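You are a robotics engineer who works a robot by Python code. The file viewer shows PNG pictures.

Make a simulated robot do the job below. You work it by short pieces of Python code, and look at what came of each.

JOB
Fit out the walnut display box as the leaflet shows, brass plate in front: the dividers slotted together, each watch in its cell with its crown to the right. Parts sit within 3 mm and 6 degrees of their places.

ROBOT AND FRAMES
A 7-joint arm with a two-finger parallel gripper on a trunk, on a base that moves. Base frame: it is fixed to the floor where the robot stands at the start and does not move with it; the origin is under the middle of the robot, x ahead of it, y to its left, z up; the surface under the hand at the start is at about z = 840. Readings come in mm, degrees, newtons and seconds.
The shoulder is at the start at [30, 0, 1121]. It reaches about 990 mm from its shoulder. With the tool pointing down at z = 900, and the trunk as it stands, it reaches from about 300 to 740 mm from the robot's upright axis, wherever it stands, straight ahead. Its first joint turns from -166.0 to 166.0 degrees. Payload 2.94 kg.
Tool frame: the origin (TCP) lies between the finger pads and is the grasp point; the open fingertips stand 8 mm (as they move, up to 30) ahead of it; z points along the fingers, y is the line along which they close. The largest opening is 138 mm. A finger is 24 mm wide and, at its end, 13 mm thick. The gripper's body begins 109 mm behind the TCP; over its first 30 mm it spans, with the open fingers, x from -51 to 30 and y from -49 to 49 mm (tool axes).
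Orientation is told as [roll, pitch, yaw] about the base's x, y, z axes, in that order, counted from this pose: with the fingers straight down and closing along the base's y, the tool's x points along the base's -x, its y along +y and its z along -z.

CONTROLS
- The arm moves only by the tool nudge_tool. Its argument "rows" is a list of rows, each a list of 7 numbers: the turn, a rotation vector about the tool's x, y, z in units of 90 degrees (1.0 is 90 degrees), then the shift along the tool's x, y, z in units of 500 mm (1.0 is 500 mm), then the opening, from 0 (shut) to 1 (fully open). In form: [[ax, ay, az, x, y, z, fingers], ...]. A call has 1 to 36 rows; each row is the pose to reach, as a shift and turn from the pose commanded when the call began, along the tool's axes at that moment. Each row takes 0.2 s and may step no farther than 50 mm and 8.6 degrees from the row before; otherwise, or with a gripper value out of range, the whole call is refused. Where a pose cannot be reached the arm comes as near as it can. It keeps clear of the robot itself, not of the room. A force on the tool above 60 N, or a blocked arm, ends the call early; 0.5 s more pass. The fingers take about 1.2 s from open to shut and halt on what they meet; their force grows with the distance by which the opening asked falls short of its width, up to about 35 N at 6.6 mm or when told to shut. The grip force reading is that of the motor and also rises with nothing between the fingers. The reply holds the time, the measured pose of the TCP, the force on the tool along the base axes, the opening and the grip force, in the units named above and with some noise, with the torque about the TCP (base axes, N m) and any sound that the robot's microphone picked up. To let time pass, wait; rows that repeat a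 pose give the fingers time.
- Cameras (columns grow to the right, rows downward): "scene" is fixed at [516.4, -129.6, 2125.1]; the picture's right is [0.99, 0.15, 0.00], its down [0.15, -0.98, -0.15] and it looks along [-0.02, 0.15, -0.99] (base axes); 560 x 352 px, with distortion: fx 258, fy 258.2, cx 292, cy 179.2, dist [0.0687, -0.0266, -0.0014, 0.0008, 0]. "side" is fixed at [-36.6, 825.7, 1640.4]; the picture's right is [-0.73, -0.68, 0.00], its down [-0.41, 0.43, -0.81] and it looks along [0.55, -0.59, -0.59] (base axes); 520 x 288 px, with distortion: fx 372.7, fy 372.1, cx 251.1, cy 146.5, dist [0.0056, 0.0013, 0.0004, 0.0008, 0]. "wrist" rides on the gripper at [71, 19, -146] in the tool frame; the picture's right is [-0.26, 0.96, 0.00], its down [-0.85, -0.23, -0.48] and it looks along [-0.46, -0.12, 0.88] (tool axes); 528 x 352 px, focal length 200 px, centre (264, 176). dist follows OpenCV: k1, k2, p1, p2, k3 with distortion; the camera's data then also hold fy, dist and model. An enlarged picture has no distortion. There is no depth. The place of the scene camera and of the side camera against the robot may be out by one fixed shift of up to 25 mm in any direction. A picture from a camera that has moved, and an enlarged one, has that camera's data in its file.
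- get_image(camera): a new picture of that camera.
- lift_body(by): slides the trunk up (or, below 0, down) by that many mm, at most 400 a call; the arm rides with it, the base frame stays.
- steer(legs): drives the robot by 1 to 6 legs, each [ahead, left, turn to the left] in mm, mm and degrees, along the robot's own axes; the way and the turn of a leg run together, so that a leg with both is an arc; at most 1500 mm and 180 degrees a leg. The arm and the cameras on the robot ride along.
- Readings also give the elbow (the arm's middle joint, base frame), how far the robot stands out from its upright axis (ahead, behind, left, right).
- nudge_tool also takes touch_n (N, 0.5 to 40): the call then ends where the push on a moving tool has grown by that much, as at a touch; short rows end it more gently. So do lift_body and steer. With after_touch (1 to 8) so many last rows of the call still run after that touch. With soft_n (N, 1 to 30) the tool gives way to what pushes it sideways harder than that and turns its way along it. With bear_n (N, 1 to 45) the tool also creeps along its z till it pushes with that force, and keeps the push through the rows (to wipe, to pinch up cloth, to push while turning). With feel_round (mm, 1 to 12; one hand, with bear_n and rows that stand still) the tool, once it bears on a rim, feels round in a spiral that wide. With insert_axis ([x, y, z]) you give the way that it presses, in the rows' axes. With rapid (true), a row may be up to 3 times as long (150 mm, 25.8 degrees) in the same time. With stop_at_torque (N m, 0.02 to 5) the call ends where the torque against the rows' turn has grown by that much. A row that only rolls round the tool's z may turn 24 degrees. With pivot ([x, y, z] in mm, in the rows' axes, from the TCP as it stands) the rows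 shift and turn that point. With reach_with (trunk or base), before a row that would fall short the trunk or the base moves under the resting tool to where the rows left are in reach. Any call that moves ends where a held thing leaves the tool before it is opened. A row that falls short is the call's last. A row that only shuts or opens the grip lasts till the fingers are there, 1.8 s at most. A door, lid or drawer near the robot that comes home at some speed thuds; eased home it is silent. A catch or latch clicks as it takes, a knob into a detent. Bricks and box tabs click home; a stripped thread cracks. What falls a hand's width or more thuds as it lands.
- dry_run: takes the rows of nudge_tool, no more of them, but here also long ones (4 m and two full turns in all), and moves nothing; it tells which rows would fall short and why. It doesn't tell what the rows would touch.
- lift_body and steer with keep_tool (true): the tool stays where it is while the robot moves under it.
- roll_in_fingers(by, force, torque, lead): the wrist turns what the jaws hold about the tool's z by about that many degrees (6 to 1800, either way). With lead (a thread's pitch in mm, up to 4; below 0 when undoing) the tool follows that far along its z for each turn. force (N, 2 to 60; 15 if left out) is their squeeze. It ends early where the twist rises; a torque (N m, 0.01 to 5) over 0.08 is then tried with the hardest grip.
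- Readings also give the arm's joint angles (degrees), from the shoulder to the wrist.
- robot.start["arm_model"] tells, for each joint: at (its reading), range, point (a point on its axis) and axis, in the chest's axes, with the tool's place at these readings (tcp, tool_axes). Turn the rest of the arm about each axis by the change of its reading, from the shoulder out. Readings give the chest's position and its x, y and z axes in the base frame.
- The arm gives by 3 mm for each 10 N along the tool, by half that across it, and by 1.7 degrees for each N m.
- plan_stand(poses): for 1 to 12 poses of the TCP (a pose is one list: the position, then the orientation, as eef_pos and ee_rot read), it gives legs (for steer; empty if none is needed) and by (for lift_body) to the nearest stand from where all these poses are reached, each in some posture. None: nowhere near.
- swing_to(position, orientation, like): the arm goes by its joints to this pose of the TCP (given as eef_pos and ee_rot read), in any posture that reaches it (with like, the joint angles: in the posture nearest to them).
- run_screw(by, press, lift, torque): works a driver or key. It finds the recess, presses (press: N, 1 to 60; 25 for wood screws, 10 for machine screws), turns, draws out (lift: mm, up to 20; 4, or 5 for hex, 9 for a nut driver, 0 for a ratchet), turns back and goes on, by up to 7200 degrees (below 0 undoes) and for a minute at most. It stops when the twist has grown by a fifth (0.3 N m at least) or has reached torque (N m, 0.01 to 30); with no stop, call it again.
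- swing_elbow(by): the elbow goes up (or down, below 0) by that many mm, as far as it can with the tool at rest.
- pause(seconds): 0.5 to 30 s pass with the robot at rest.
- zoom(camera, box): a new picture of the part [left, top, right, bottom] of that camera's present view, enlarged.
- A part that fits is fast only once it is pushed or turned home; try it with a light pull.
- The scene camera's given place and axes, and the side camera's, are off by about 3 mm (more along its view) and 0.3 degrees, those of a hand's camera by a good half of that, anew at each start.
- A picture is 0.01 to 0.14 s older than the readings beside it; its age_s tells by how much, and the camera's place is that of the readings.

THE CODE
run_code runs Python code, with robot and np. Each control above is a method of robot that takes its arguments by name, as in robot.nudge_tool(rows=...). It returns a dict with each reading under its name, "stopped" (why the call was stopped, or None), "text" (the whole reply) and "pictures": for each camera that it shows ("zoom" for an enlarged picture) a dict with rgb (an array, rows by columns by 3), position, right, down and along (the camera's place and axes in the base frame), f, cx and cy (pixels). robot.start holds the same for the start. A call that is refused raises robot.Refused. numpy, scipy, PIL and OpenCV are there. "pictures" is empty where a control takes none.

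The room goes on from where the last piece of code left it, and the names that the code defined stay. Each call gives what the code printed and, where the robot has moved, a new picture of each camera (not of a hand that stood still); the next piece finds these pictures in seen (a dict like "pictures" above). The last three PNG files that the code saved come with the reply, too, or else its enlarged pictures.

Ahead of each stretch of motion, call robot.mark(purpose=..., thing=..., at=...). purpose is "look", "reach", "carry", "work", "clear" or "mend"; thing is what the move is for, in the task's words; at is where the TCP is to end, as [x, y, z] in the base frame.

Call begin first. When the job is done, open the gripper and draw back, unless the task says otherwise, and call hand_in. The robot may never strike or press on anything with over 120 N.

Request:
begin()

```text
The code runs in /workdir/runs/start0.
t: 0.0
eef_pos: [335.6, -273.6, 1113.5]
ee_rot: [0.0, 0.0, 0.1]
force: [0.3, 0.3, 0.3]
torque: [0.01, -0.01, 0.01]
gripper_width: 137.8
grasp_force: 0.1
joint angles: [33.9, 5.7, -8.6, 104.7, 0.9, 69.6, -42.8]
elbow: [83.7, -44.3, 1480.4]
trunk travel left (down, up): [-341.0, 112.0]
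robot x, y, heading: [0.4, 3.6, -0.1]
stands out: [386.0, 283.0, 283.0, 367.0]
chest position: [0.7, -0.3, 1120.7]
chest axes: [[1.0, 0.0, 0.0], [0.0, 1.0, 0.0], [0.0, 0.0, 1.0]]
at 0 s; pictures: scene, wrist, side
```

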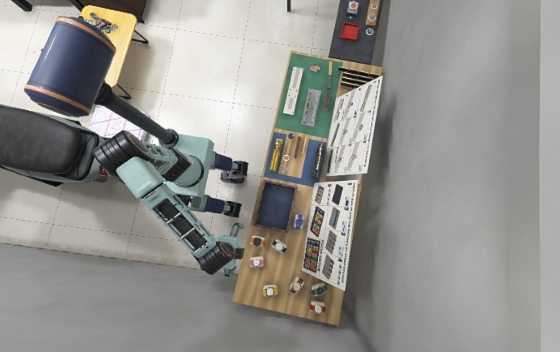

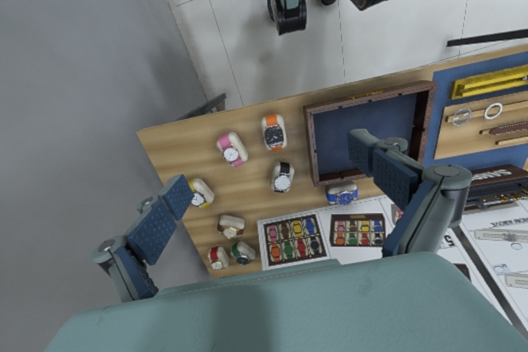

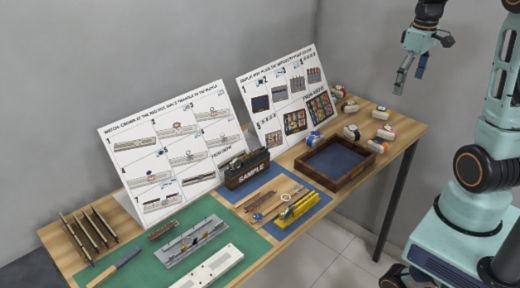

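```python
print(robot.start.keys())
print(robot.start['arm_model'])
from PIL import Image
def Z(cam,box,name=None):
    r=robot.zoom(camera=cam,box=box)
    p=r['pictures']['zoom']
    if name: Image.fromarray(p['rgb']).save(name)
    return p
p=Z('side',[230,35,350,160],'a.png'); print({k:v for k,v in p.items() if k!='rgb'},p['rgb'].shape)
p=Z('scene',[295,175,365,295],'b.png');print(p['rgb'].shape)
p=Z('scene',[230,170,340,330],'c.png')
```

```text
dict_keys(['stopped', 'text', 't', 'eef_pos', 'ee_rot', 'force', 'torque', 'gripper_width', 'grasp_force', 'joint angles', 'elbow', 'trunk travel left (down, up)', 'robot x, y, heading', 'stands out', 'chest position', 'chest axes', 'pictures', 'arm_model'])
{'at': [33.93, 5.75, -8.6, 104.7, 0.92, 69.62, -42.8], 'range': [[-164.0, 164.0], [-84.0, 118.0], [-147.0, 147.0], [2.0, 147.0], [-164.0, 164.0], [-115.0, 115.0], [-172.0, 172.0]], 'point': [[30.0, 0.0, -140.0], [30.0, 0.0, 0.0], [39.0, -6.0, 107.5], [85.0, -43.2, 354.8], [171.1, -122.2, 347.9], [334.8, -273.8, 265.0], [334.8, -273.8, 195.0]], 'axis': [[0.0, 0.0, -1.0], [0.5582, 0.8297, 0.0], [0.0831, -0.0559, 0.995], [0.6753, 0.7374, -0.015], [0.6878, -0.637, -0.3482], [0.6795, 0.7336, 0.0001], [0.0001, 0.0, -1.0]], 'slides': [False, False, False, False, False, False, False], 'tcp': [334.8, -273.8, -7.0], 'tool_axes': [[-1.0, 0.0001, -0.0001], [0.0001, 1.0, 0.0], [0.0001, 0.0, -1.0]]}
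{'position': array([ -36.6,  825.7, 1640.4]), 'right': array([-0.7287, -0.6848,  0.    ]), 'down': array([-0.4051,  0.4311, -0.8062]), 'along': array([ 0.5521, -0.5875, -0.5916]), 'f': 860.1, 'cx': 170.3, 'cy': 257.7, 'age_s': 0.018} (289, 520, 3)
(350, 560, 3)
at 0 s; pictures: a.png, b.png, c.png
```

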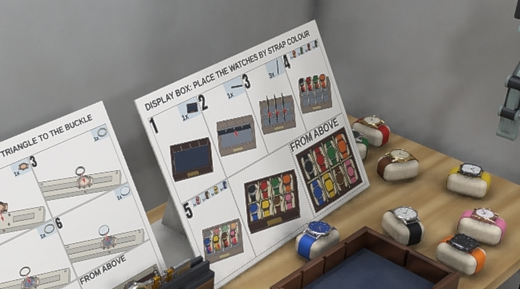

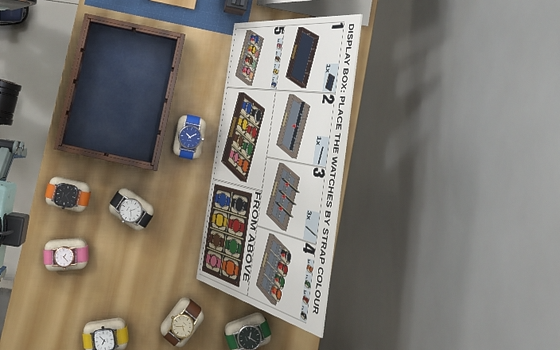

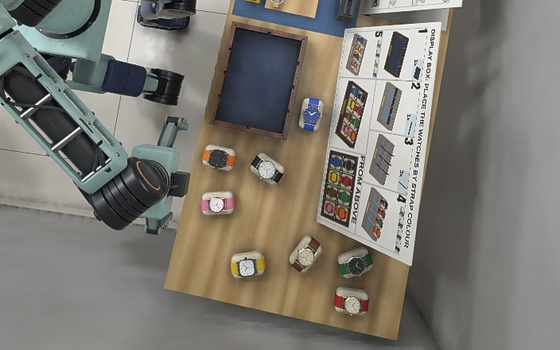

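```python
p=Z('side',[245,75,325,120],'a.png')
p=Z('side',[260,98,345,145],'b.png')
p=Z('wrist',[250,205,338,275],'c.png')
```

```text
at 0 s; pictures: a.png, b.png, c.png
```

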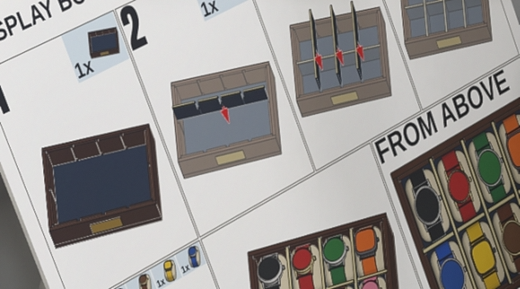

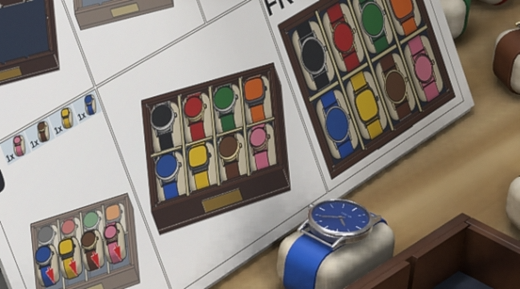

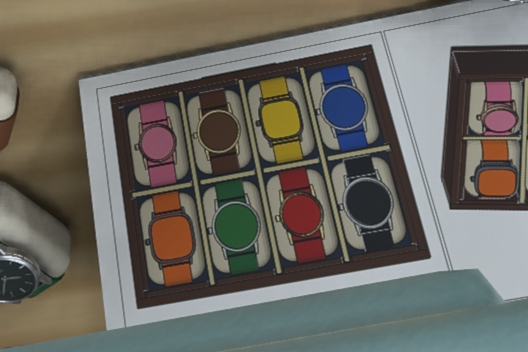

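```python
p=Z('side',[40,195,140,275],'a.png')
p=Z('scene',[330,55,390,105],'b.png')
p=Z('side',[285,125,385,200],'c.png')
```

```text
at 0 s; pictures: a.png, b.png, c.png
```

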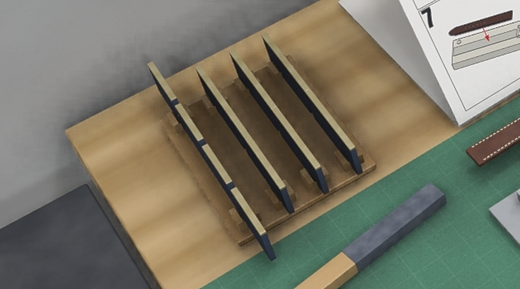

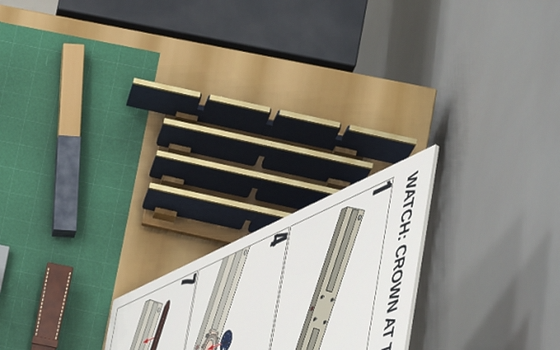

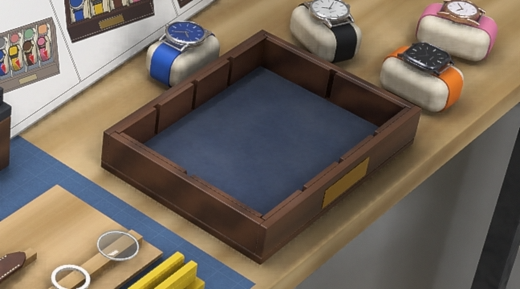

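```python
p=Z('scene',[245,175,305,237],'a.png')
p=Z('wrist',[295,70,445,200],'b.png')
p=Z('scene',[255,40,395,190],'c.png')
```

```text
at 0 s; pictures: a.png, b.png, c.png
```

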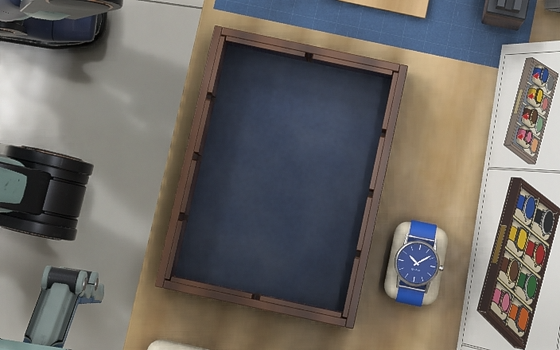

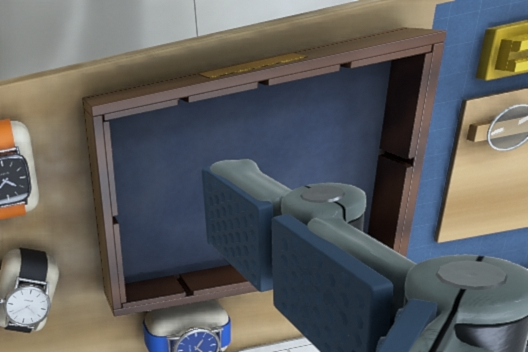

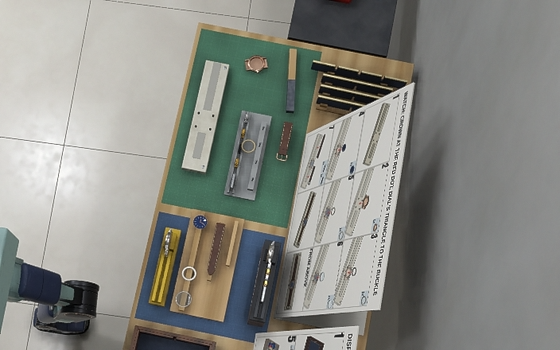

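```python
import cv2, pickle
from scipy.spatial.transform import Rotation as Rot
from scipy.optimize import least_squares
np.set_printoptions(precision=2,suppress=True,linewidth=160)
def ray(p,u,v):
    d=np.array(p['along'])+np.array(p['right'])*(u-p['cx'])/p['f']+np.array(p['down'])*(v-p['cy'])/p['f']
    return np.array(p['position'],float),d/np.linalg.norm(d)
def onz(p,u,v,z):
    o,d=ray(p,u,v); return o+d*(z-o[2])/d[2]
def proj(p,X):
    X=np.asarray(X,float)-np.array(p['position'])
    w=X@np.array(p['along'])
    return np.stack([p['cx']+p['f']*(X@np.array(p['right']))/w,p['cy']+p['f']*(X@np.array(p['down']))/w],-1)
def tri(obs):
    A=np.zeros((3,3));b=np.zeros(3);rs=[ray(*o) for o in obs]
    for o,d in rs:
        M=np.eye(3)-np.outer(d,d);A+=M;b+=M@o
    X=np.linalg.solve(A,b)
    return X,[round(float(np.linalg.norm(np.cross(X-o,d))),2) for o,d in rs]
def ortho(p,x0,x1,y0,y1,z,s=3,grid=10,name=None):
    # image: up=+x, left=+y
    xs=x1-(np.arange(int((x1-x0)*s))+0.0)/s; ys=y1-(np.arange(int((y1-y0)*s))+0.0)/s
    Y,X=np.meshgrid(ys,xs)
    uv=proj(p,np.stack([X,Y,np.full_like(X,z)],-1)).astype(np.float32)
    im=cv2.remap(np.ascontiguousarray(p['rgb']),uv[...,0],uv[...,1],cv2.INTER_CUBIC)
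    if grid:
        for x in np.arange(np.ceil(x0/grid)*grid,x1,grid):
            r=int(round((x1-x)*s)); cv2.line(im,(0,r),(8,r),(255,255,0),1)
            if x%(2*grid)==0: cv2.putText(im,str(int(x)),(10,r+4),0,0.35,(255,255,0),1)
        for y in np.arange(np.ceil(y0/grid)*grid,y1,grid):
            c=int(round((y1-y)*s)); cv2.line(im,(c,0),(c,8),(255,255,0),1)
            if y%(2*grid)==0: cv2.putText(im,str(int(y)),(c-14,20),0,0.35,(255,255,0),1)
    if name: Image.fromarray(im).save(name)
    return im
def up(p,name,k=2,crop=None):
    im=p['rgb'] if isinstance(p,dict) else p
    if crop: im=im[crop[1]:crop[3],crop[0]:crop[2]]
    Image.fromarray(cv2.resize(np.ascontiguousarray(im),None,fx=k,fy=k,interpolation=cv2.INTER_CUBIC)).save(name)
P={}
P['box_sc']=Z('scene',[228,176,322,235])
P['box_si']=Z('side',[280,130,390,195])
P['box_w0']=Z('wrist',[280,72,460,192])
up(P['box_sc'],'a.png');up(P['box_si'],'b.png');up(P['box_w0'],'c.png')
for k in P: print(k,{a:b for a,b in P[k].items() if a!='rgb'},P[k]['rgb'].shape)
print({a:b for a,b in robot.start['pictures']['wrist'].items() if a!='rgb'})
```

```text
box_sc {'position': array([ 516.4, -129.6, 2125.1]), 'right': array([0.99, 0.15, 0.  ]), 'down': array([ 0.15, -0.98, -0.15]), 'along': array([-0.02,  0.15, -0.99]), 'f': 1535.6, 'cx': 380.7, 'cy': 19.1, 'age_s': 0.022} (350, 560, 3)
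box_si {'position': array([ -36.6,  825.7, 1640.4]), 'right': array([-0.73, -0.68,  0.  ]), 'down': array([-0.41,  0.43, -0.81]), 'along': array([ 0.55, -0.59, -0.59]), 'f': 1654.5, 'cx': -112.0, 'cy': 73.4, 'age_s': 0.018} (289, 520, 3)
box_w0 {'position': array([ 262.3, -255.6, 1259.7]), 'right': array([ 0.26,  0.97, -0.  ]), 'down': array([ 0.85, -0.23,  0.48]), 'along': array([ 0.46, -0.12, -0.88]), 'f': 588.2, 'cx': -46.9, 'cy': 305.1, 'age_s': 0.031} (352, 528, 3)
{'position': array([ 262.3, -255.6, 1259.7]), 'right': array([ 0.26,  0.97, -0.  ]), 'down': array([ 0.85, -0.23,  0.48]), 'along': array([ 0.46, -0.12, -0.88]), 'f': 200.5, 'cx': 264.0, 'cy': 176.0, 'age_s': 0.031}
at 0 s; pictures: a.png, b.png, c.png
```

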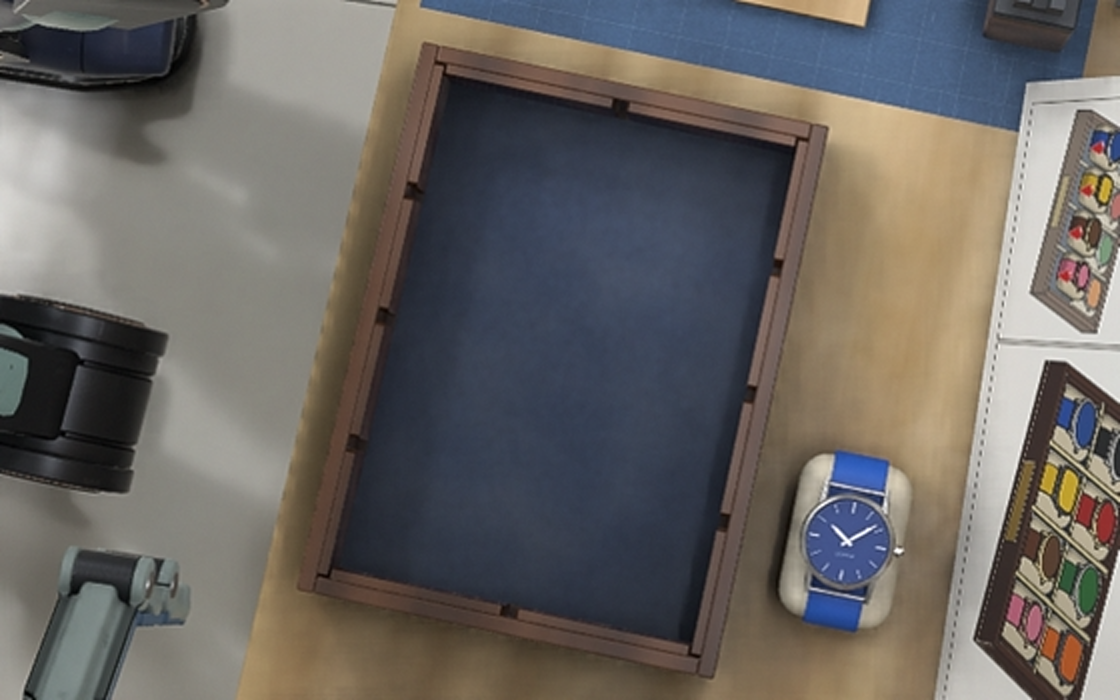

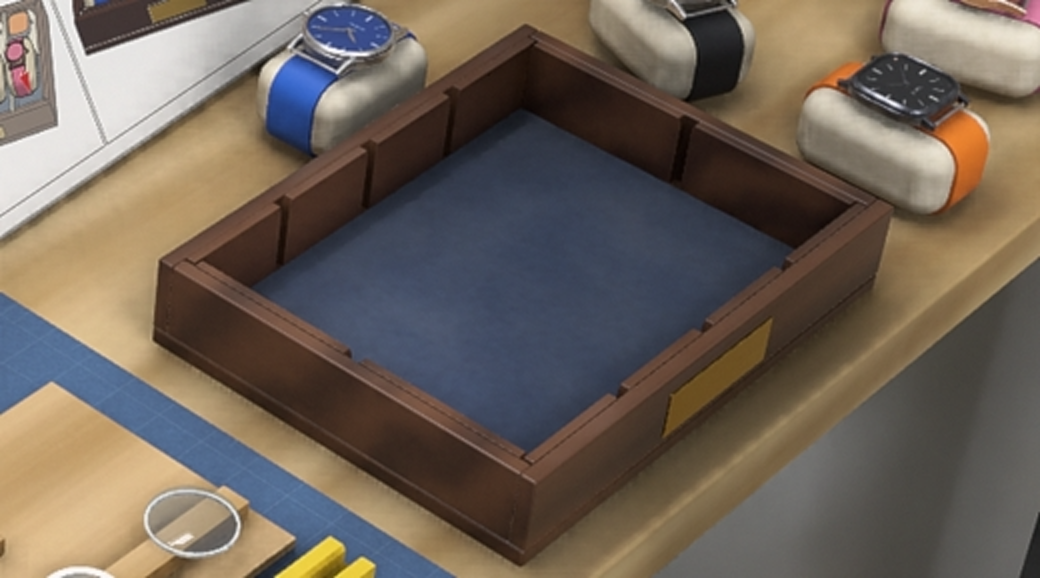

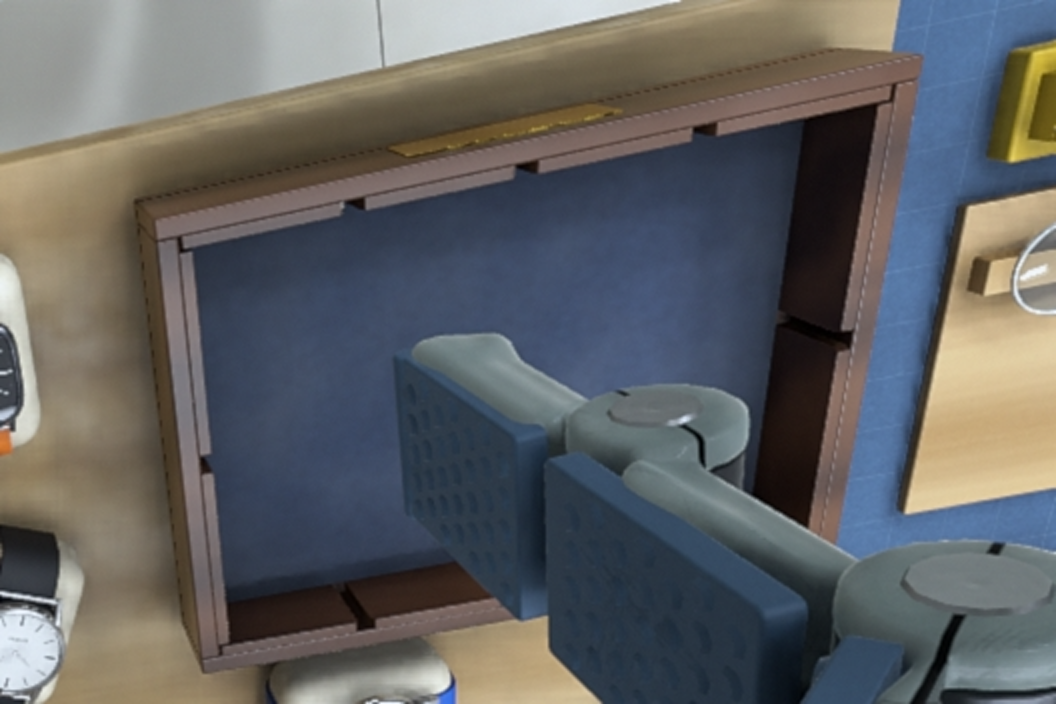

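```python
def ortho(p,x0,x1,y0,y1,z,s=3,grid=10,name=None):
    xs=x1-(np.arange(int((x1-x0)*s))+0.5)/s; ys=y1-(np.arange(int((y1-y0)*s))+0.5)/s
    Y,X=np.meshgrid(ys,xs)
    uv=(proj(p,np.stack([X,Y,np.full_like(X,z)],-1))-0.5).astype(np.float32)
    im=cv2.remap(np.ascontiguousarray(p['rgb']),uv[...,0],uv[...,1],cv2.INTER_CUBIC)
    if grid:
        for x in np.arange(np.ceil(x0/grid)*grid,x1,grid):
            r=int(round((x1-x)*s)); cv2.line(im,(0,r),(8,r),(255,255,0),1)
            if x%(2*grid)==0: cv2.putText(im,str(int(x)),(10,r+4),0,0.35,(255,255,0),1)
        for y in np.arange(np.ceil(y0/grid)*grid,y1,grid):
            c=int(round((y1-y)*s)); cv2.line(im,(c,0),(c,8),(255,255,0),1)
            if y%(2*grid)==0: cv2.putText(im,str(int(y)),(c-14,20),0,0.35,(255,255,0),1)
    if name: Image.fromarray(im).save(name)
    return im
sc={'FL':(423,42),'BL':(828,126),'BR':(715,677),'FR':(298,588)}
si={'FL':(535,479),'BL':(159,260),'BR':(526,24),'FR':(892,206)}
w={'FL':(921,56),'FR':(156,220),'BR':(203,673)}
C={}
for k in sc:
    X,e=tri([(P['box_sc'],sc[k][0]/2,sc[k][1]/2),(P['box_si'],si[k][0]/2,si[k][1]/2)]);C[k]=X
    print(k,X,e, onz(P['box_w0'],w[k][0]/2,w[k][1]/2,X[2]) if k in w else '')
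f=lambda s: np.concatenate([proj(P['box_w0'],C[k]+s)-np.array(w[k])/2 for k in w])
r=least_squares(f,[0,0,0]);print(r.x,r.fun)
print(np.linalg.norm(C['FL']-C['FR']),np.linalg.norm(C['FL']-C['BL']))
# bottom corners
for k,uv in {'FL':(525,565),'BL':(153,340)}.items():
    r=least_squares(lambda z: proj(P['box_si'],[C[k][0],C[k][1],z[0]])-np.array(uv)/2,[840]);print(k,r.x,r.fun)
P['rack_sc']=Z('scene',[310,50,404,109])
P['rack_si']=Z('side',[35,200,155,270])
up(P['rack_sc'],'a.png',3,[140,60,460,280]);up(P['rack_si'],'b.png',3,[80,0,400,289])
```

```text
FL [350.42  38.86 885.48] [0.67, 0.67] [359.16  21.06 885.48]
BL [518.82  29.5  883.89] [0.95, 0.95] 
BR [ 506.16 -195.11  884.02] [1.71, 1.71] [ 513.58 -208.78  884.02]
FR [ 337.43 -185.31  884.2 ] [1.01, 1.01] [ 346.97 -198.99  884.2 ]
[ 10.76 -12.96  -6.06] [ 0.5   0.69 -0.36 -0.12 -0.21 -0.75]
224.5450357489712 168.66473562891593
FL [846.13] [-3.69 -0.67]
BL [845.56] [-1.73 -0.15]
at 0 s; pictures: a.png, b.png
```

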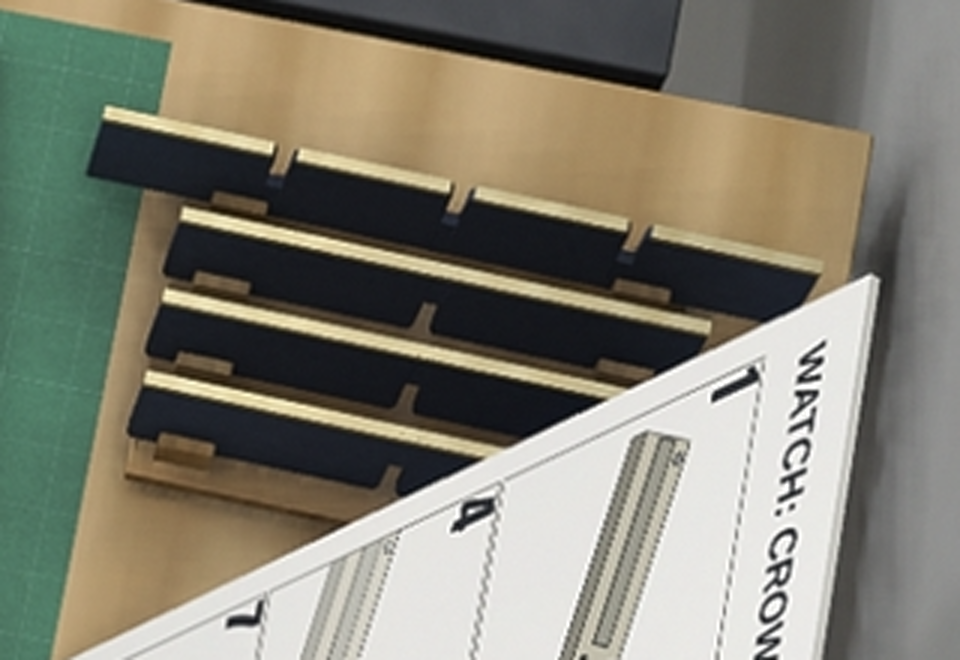

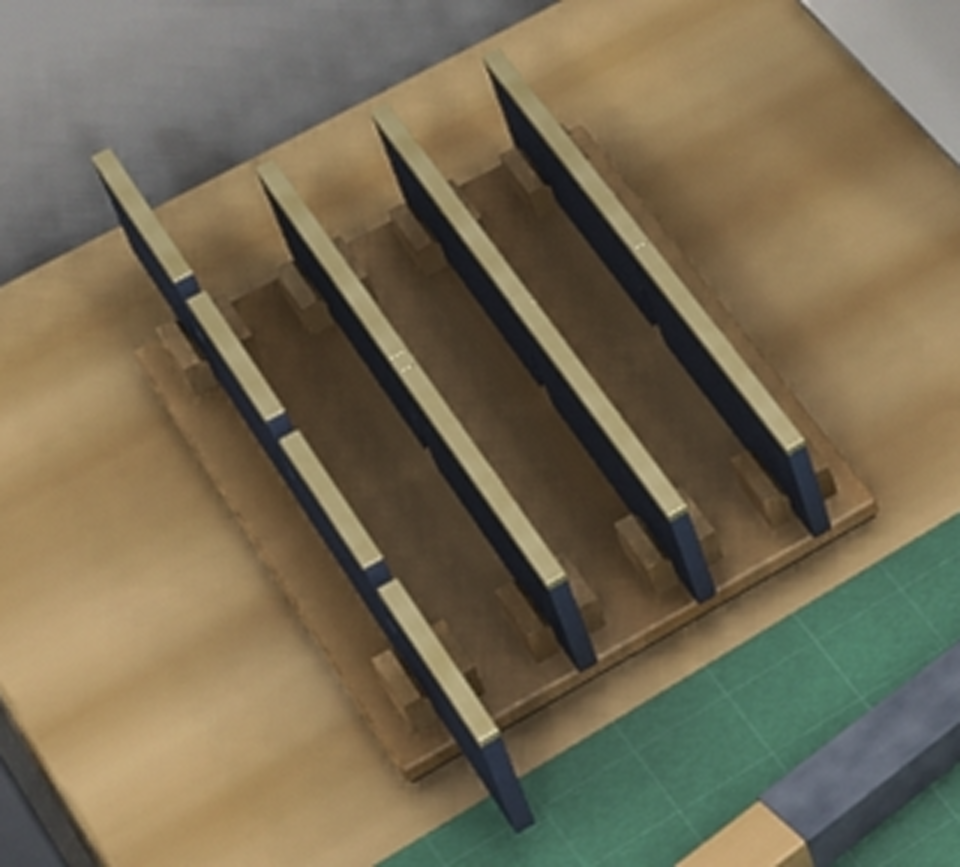

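```python
SH=np.array([10.8,-13,-6.])
def fixd(p):
    q=dict(p);q['position']=np.array(p['position'])+SH;return q
a=fixd(P['rack_sc']);b=fixd(P['rack_si'])
sc={'Lf':(106,113),'Lb':(821,267),'1f':(183,214),'1b':(711,327),'2f':(165,295),'3f':(146,377)}
si={'Lf':(489,737),'Lb':(102,153),'1f':(556,582),'1b':(267,165),'2f':(677,513),'2b':(382,107),'3f':(795,445),'3b':(494,52)}
D={}
for k in si:
    o2=(b,80+si[k][0]/3,si[k][1]/3)
    if k in sc:
        X,e=tri([(a,140+sc[k][0]/3,60+sc[k][1]/3),o2]);print(k,X,e)
    else:
        X=onz(*o2,D['1f'][2]);print(k,X)
    D[k]=X
for k in 'L123': 
    d=D[k+'b']-D[k+'f'];print(k,np.linalg.norm(d),np.degrees(np.arctan2(d[1],d[0])),(D[k+'b']+D[k+'f'])/2)
r=least_squares(lambda z: proj(b,[D['Lf'][0],D['Lf'][1],z[0]])-np.array([80+524/3,828/3]),[840]);print(r.x,r.fun)
print(np.linalg.norm(onz(b,80+478/3,742/3,D['Lf'][2])-onz(b,80+499/3,731/3,D['Lf'][2])))
P['all_sc']=Z('scene',[100,40,520,335],'a.png')
P['all_si']=Z('side',[0,0,520,288],'b.png')
up(P['all_sc'],'a.png',3,[120,0,440,350]);up(P['all_si'],'b.png',2)
P['w_sc']=Z('scene',[225,205,355,325]);up(P['w_sc'],'c.png',2)
```

```text
Lf [650.35 665.11 873.42] [0.7, 0.7]
Lb [859.39 647.67 874.59] [0.52, 0.52]
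1f [676.11 637.16 873.21] [0.79, 0.79]
1b [829.75 624.17 874.31] [1.01, 1.01]
2f [673.98 611.24 873.49] [0.78, 0.78]
2b [828.03 597.17 873.21]
3f [671.69 585.11 873.99] [0.65, 0.65]
3b [825.82 571.15 873.21]
L 209.77022749608682 -4.770727651780524 [754.87 656.39 874.01]
1 154.18938807097442 -4.8327433155937305 [752.93 630.66 873.76]
2 154.6869096642047 -5.2157202373663045 [751.01 604.2  873.35]
3 154.76313108783333 -5.177293564504463 [748.75 578.13 873.6 ]
[843.77] [-0.34  0.14]
4.156222453974748
at 0 s; pictures: a.png, b.png, c.png
```

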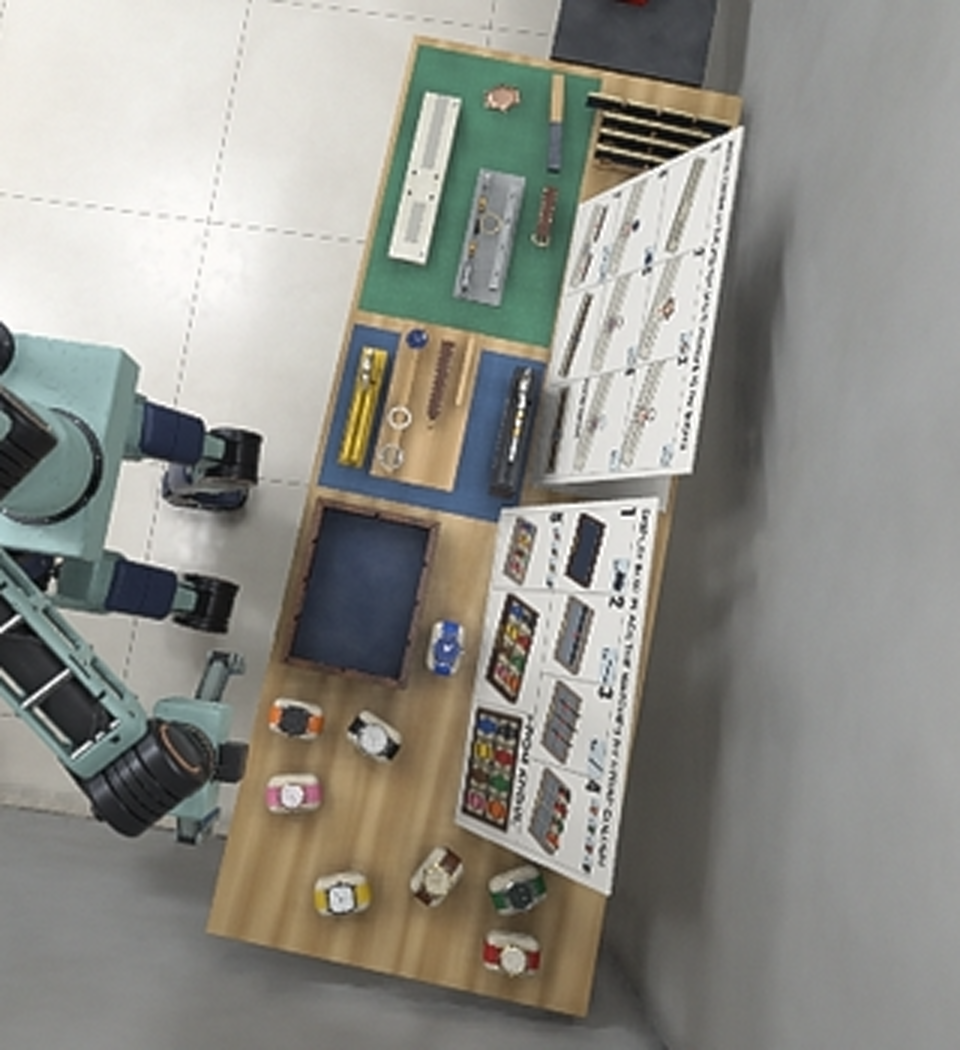

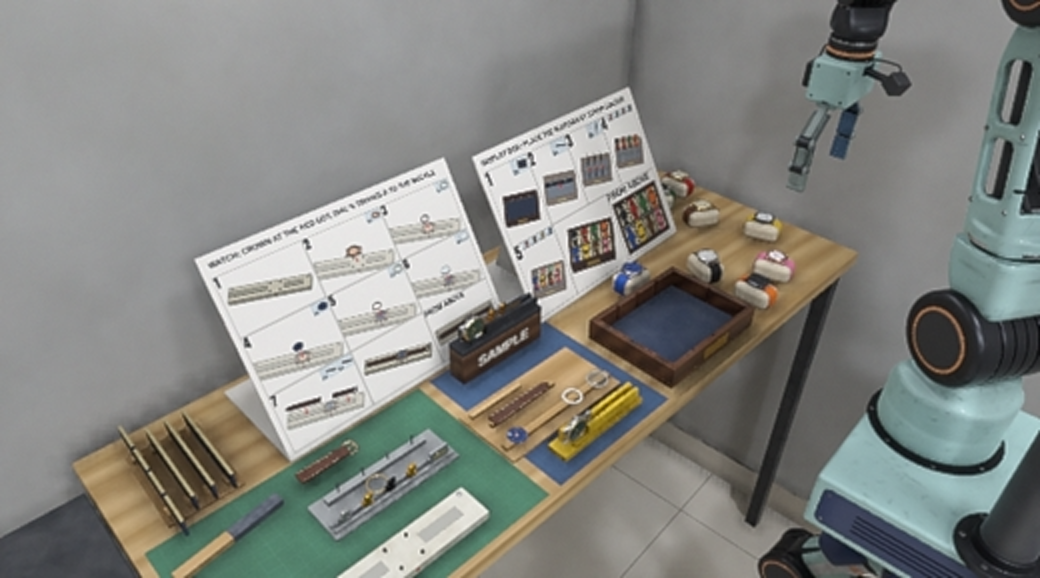

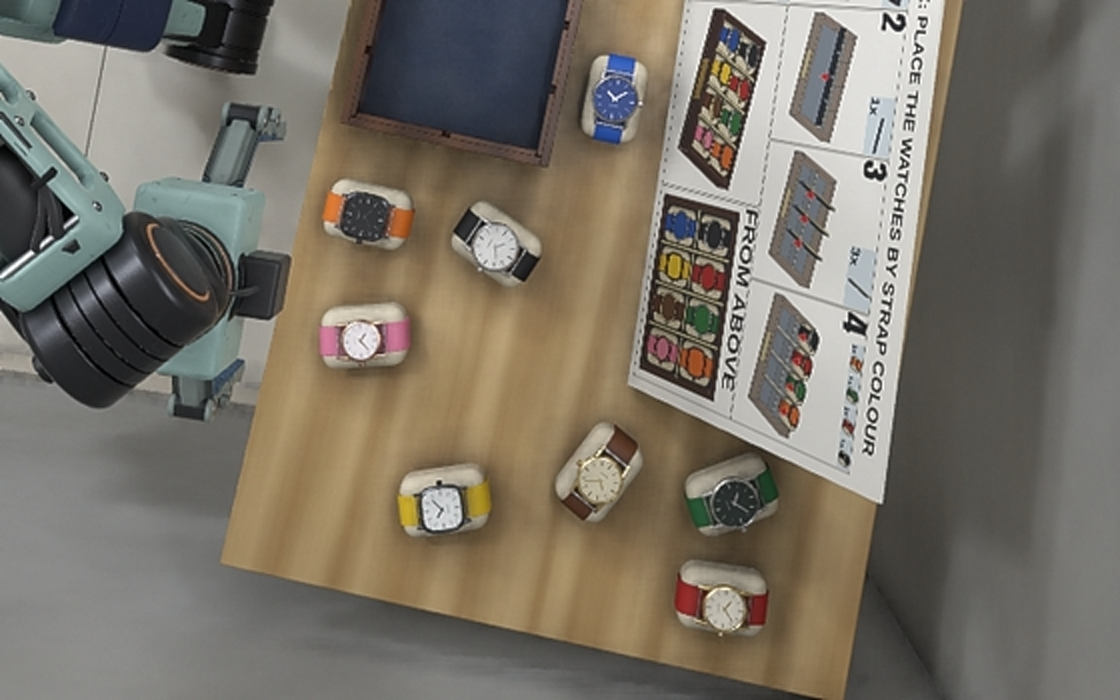

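```python
a=fixd(P['all_sc']);b=fixd(P['all_si'])
L={'A_tl':((744,127),(195,260)),'A_tr':((692,473),(444,157)),'A_bl':((578,205),(292,460)),'B_tl':((658,498),(472,155)),'B_tr':((611,892),(628,88)),'B_br':((456,820),(677,232)),'tab_FR':((207,932),(858,251)),'tab_BL':((742,97),(73,464))}
LP={}
for k,(u,v) in L.items():
    X,e=tri([(a,120+u[0]/3,u[1]/3),(b,v[0]/2,v[1]/2)]);LP[k]=X;print(k,X,e)
print('tabFL',onz(a,120+415/3,37/3,840),'tabBR',onz(a,120+585/3,1017/3,840))
a=fixd(P['w_sc'])
W0={'blue':(615,98),'orange':(368,214),'black':(497,243),'pink':(365,335),'yellow':(444,500),'brown':(599,472),'green':(732,495),'red':(722,597)}
WS={}
ims=[]
W={}
for k,uv in W0.items():
    X=onz(a,uv[0]/2,uv[1]/2,858);W[k]=X;print(k,X)
    s0=robot.start['pictures']['scene']
    c=proj(s0,X-SH); 
    # rough distortion
    x=(c[0]-s0['cx'])/s0['f'];y=(c[1]-s0['cy'])/s0['f'];r2=x*x+y*y;g=1+0.0687*r2-0.0266*r2*r2
    c=[s0['cx']+x*g*s0['f'],s0['cy']+y*g*s0['f']]
    p=fixd(Z('scene',[c[0]-40,c[1]-25,c[0]+40,c[1]+25]));WS[k]=p
    x0,y0=round(X[0]),round(X[1])
    ims.append(ortho(p,x0-50,x0+50,y0-50,y0+50,858,s=4))
Image.fromarray(np.vstack([np.hstack(ims[:2]),np.hstack(ims[2:4])])).save('a.png')
Image.fromarray(np.vstack([np.hstack(ims[4:6]),np.hstack(ims[6:])])).save('b.png')
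P['w_si']=Z('side',[300,80,410,160]);up(P['w_si'],'c.png',2)
```

```text
A_tl [ 812.    501.45 1101.5 ] [1.24, 1.24]
A_tr [ 793.91   81.65 1103.92] [2.09, 2.09]
A_bl [658.9  507.59 844.83] [0.55, 0.55]
B_tl [ 760.86   49.02 1106.23] [0.4, 0.4]
B_tr [ 757.32 -367.45 1102.34] [3.05, 3.05]
B_br [ 605.2  -366.28  842.15] [3.45, 3.45]
tab_FR [ 309.53 -551.03  840.  ] [1.63, 1.63]
tab_BL [878.33 715.61 838.51] [1.14, 1.14]
tabFL [385.33 739.28 840.  ] tabBR [ 805.3  -578.43  840.  ]
blue [ 563.25 -146.5   858.  ]
orange [ 380.83 -267.04  858.  ]
black [ 486.66 -273.86  858.  ]
pink [ 394.41 -359.61  858.  ]
yellow [ 476.51 -472.67  858.  ]
brown [ 592.97 -433.96  858.  ]
green [ 698.1  -435.28  858.  ]
red [ 700.5  -510.63  858.  ]
at 0 s; pictures: a.png, b.png, c.png
```

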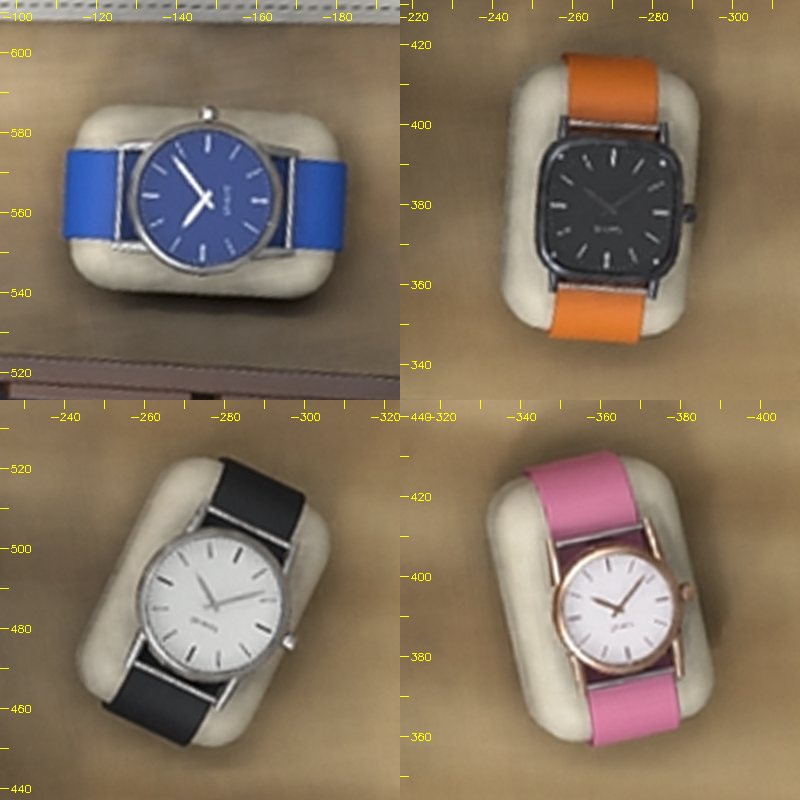

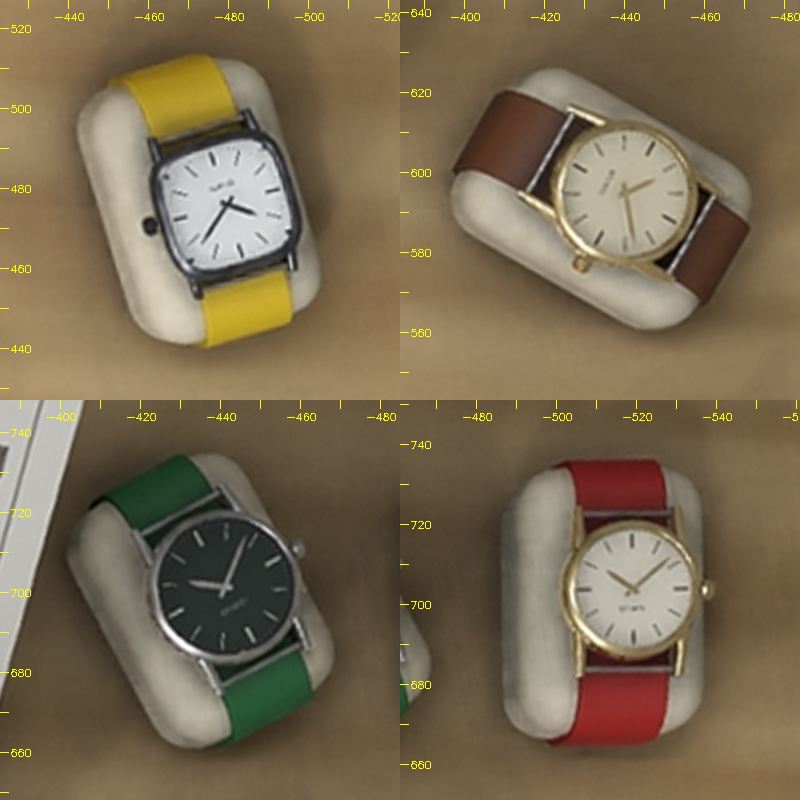

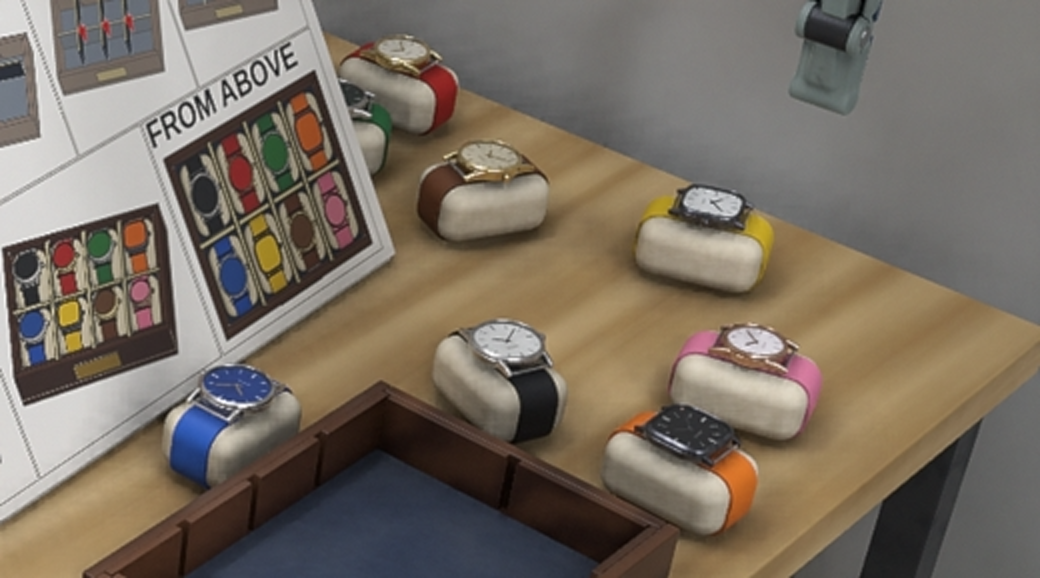

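```python
od={'blue':(207,199),'orange':(210,209),'black':(213,203),'pink':(218,209),'yellow':(226,205),'brown':(224,192),'green':(223,186),'red':(232,189)}
oc={'blue':(208,113),'orange':(290,213),'black':(290,241),'pink':(287,193),'yellow':(150,226),'brown':(181,264),'green':(298,148),'red':(308,190)}
sd={'blue':(236,385),'black':(507,338),'pink':(755,340),'orange':(686,428),'yellow':(714,203),'brown':(490,156),'red':(403,49)}
b=fixd(P['w_si'])
def o2w(k,uv): return np.array([round(W[k][0])+50-uv[1]/4,round(W[k][1])+50-uv[0]/4,858])
for k in od:
    uv=proj(WS[k],o2w(k,od[k]))
    if k in sd:
        X,e=tri([(WS[k],*uv),(b,sd[k][0]/2,sd[k][1]/2)]);print(k,X,e)
    c=onz(WS[k],*uv,880);cr=onz(WS[k],*proj(WS[k],o2w(k,oc[k])),877)
    print('   ',k,c,'crown dir',np.degrees(np.arctan2(*(cr-c)[1::-1])),np.linalg.norm((cr-c)[:2]))
P['g_si']=Z('side',[375,0,465,100]);up(P['g_si'],'a.png',3,[130,0,390,289])
P['w_si2']=Z('side',[335,110,405,158]);up(P['w_si2'],'b.png',2)
P['w_w0']=Z('wrist',[180,105,310,215]);up(P['w_w0'],'c.png',2)
```

```text
blue [ 561.94 -147.93  884.  ] [0.68, 0.68]
    blue [ 562.64 -147.6   880.  ] crown dir -0.6955011299128823 21.263348864439426
orange [ 381.39 -267.05  883.79] [0.45, 0.45]
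    orange [ 381.35 -267.23  880.  ] crown dir -93.82833183494094 20.04541740446481
black [ 485.97 -274.92  885.26] [1.33, 1.33]
    black [ 486.98 -274.85  880.  ] crown dir -116.12180412441879 21.473846112481237
pink [ 393.57 -360.29  884.65] [1.16, 1.16]
    pink [ 394.13 -360.58  880.  ] crown dir -78.33301989252764 17.887693640242254
yellow [ 475.27 -473.42  883.64] [1.72, 1.72]
    yellow [ 476.66 -473.57  880.  ] crown dir 106.46190118957126 18.678477889967667
brown [ 592.17 -434.63  883.96] [1.66, 1.66]
    brown [ 593.83 -434.76  880.  ] crown dir 150.64485634743966 20.15550087563586
    green [ 698.47 -435.49  880.  ] crown dir -62.99912659957591 21.52290032337664
red [ 698.59 -511.77  884.77] [1.64, 1.64]
    red [ 700.68 -512.38  880.  ] crown dir -89.49251692024262 19.61030114931534
at 0 s; pictures: a.png, b.png, c.png
```

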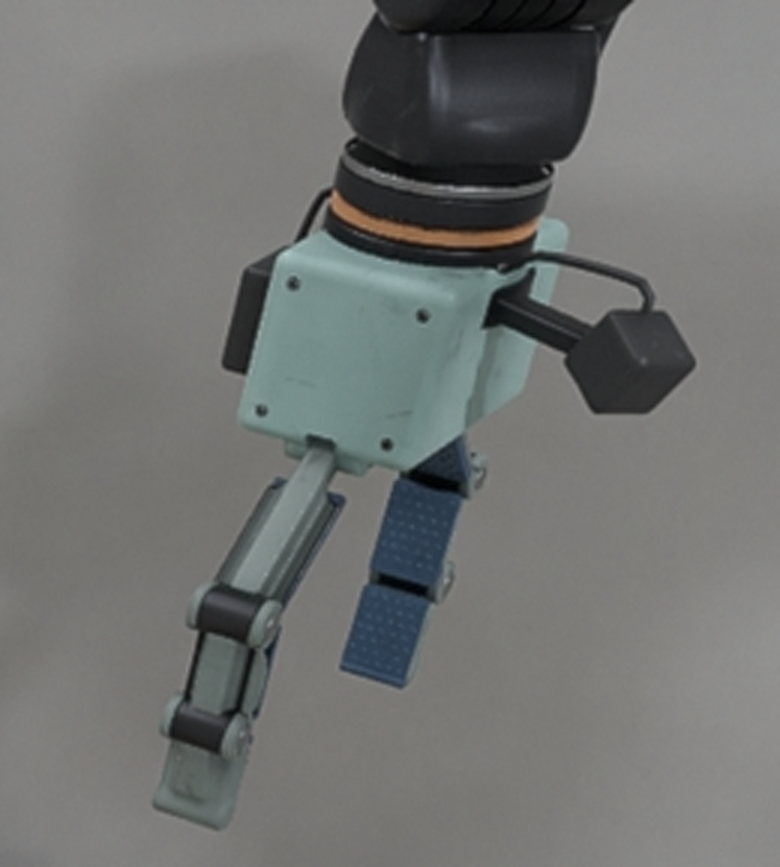

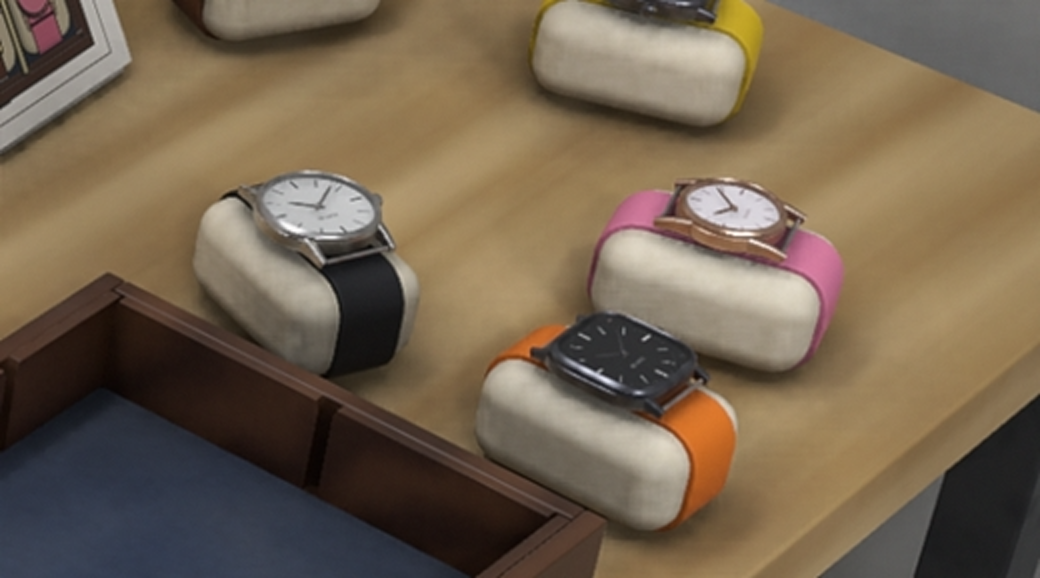

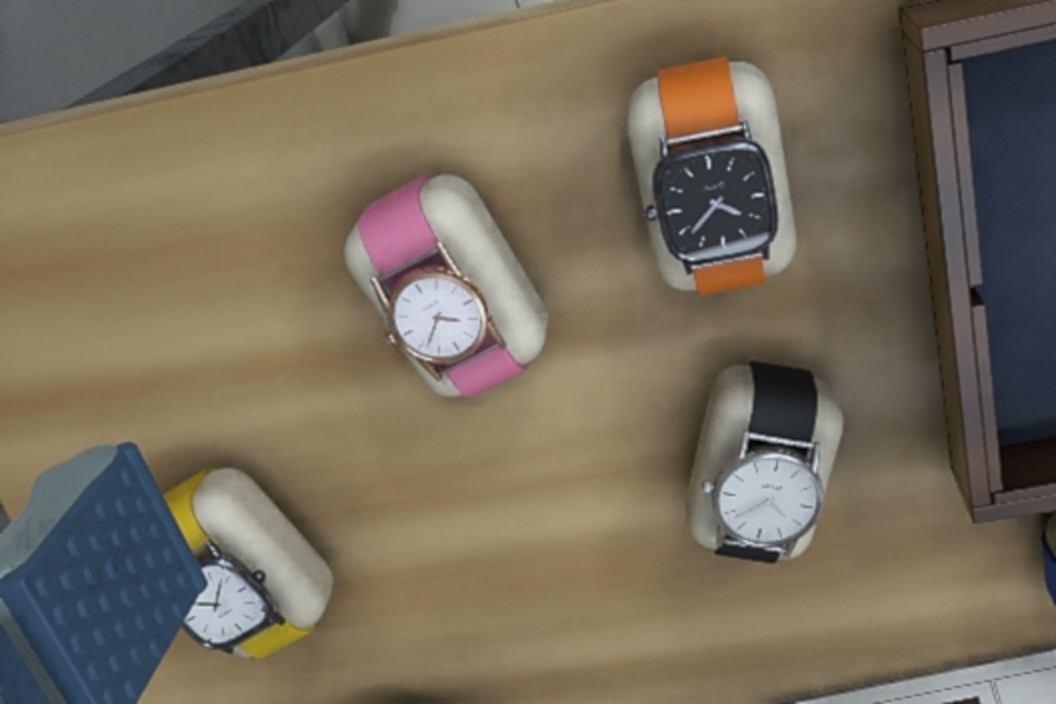

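```python
P['fl']=Z('scene',[20,20,340,320])
ortho(fixd(P['fl']),-700,700,-800,1100,0,s=0.55,grid=100,name='a.png')
P['fl2']=Z('side',[330,120,520,288]);up(P['fl2'],'b.png',2)
P['fl3']=Z('scene',[60,70,260,230]);up(P['fl3'],'c.png',2)
print(robot.plan_stand(poses=[[755,656,890,0,0,-5],[755,656,960,0,0,-5],[438,-145,890,0,0,-3],[438,-91,890,0,0,87],[438,-91,890,0,0,-93]]))
print(robot.plan_stand(poses=[[699,-512,900,0,0,90],[699,-512,980,0,0,90],[381,-267,900,0,0,87],[399,-165,900,0,0,87],[480,-15,900,0,0,87]]))
```

```text
{'stopped': None, 'text': 'legs: [[225.0, 375.0, 0.0]]\nby: 0.0', 'legs': [[225.0, 375.0, 0.0]], 'by': 0.0, 'pictures': {}}
{'stopped': None, 'text': 'legs: [[300.0, -75.0, 0.0]]\nby: -200.0', 'legs': [[300.0, -75.0, 0.0]], 'by': -200.0, 'pictures': {}}
at 0 s; pictures: scene, wrist, side, a.png, b.png, c.png
```

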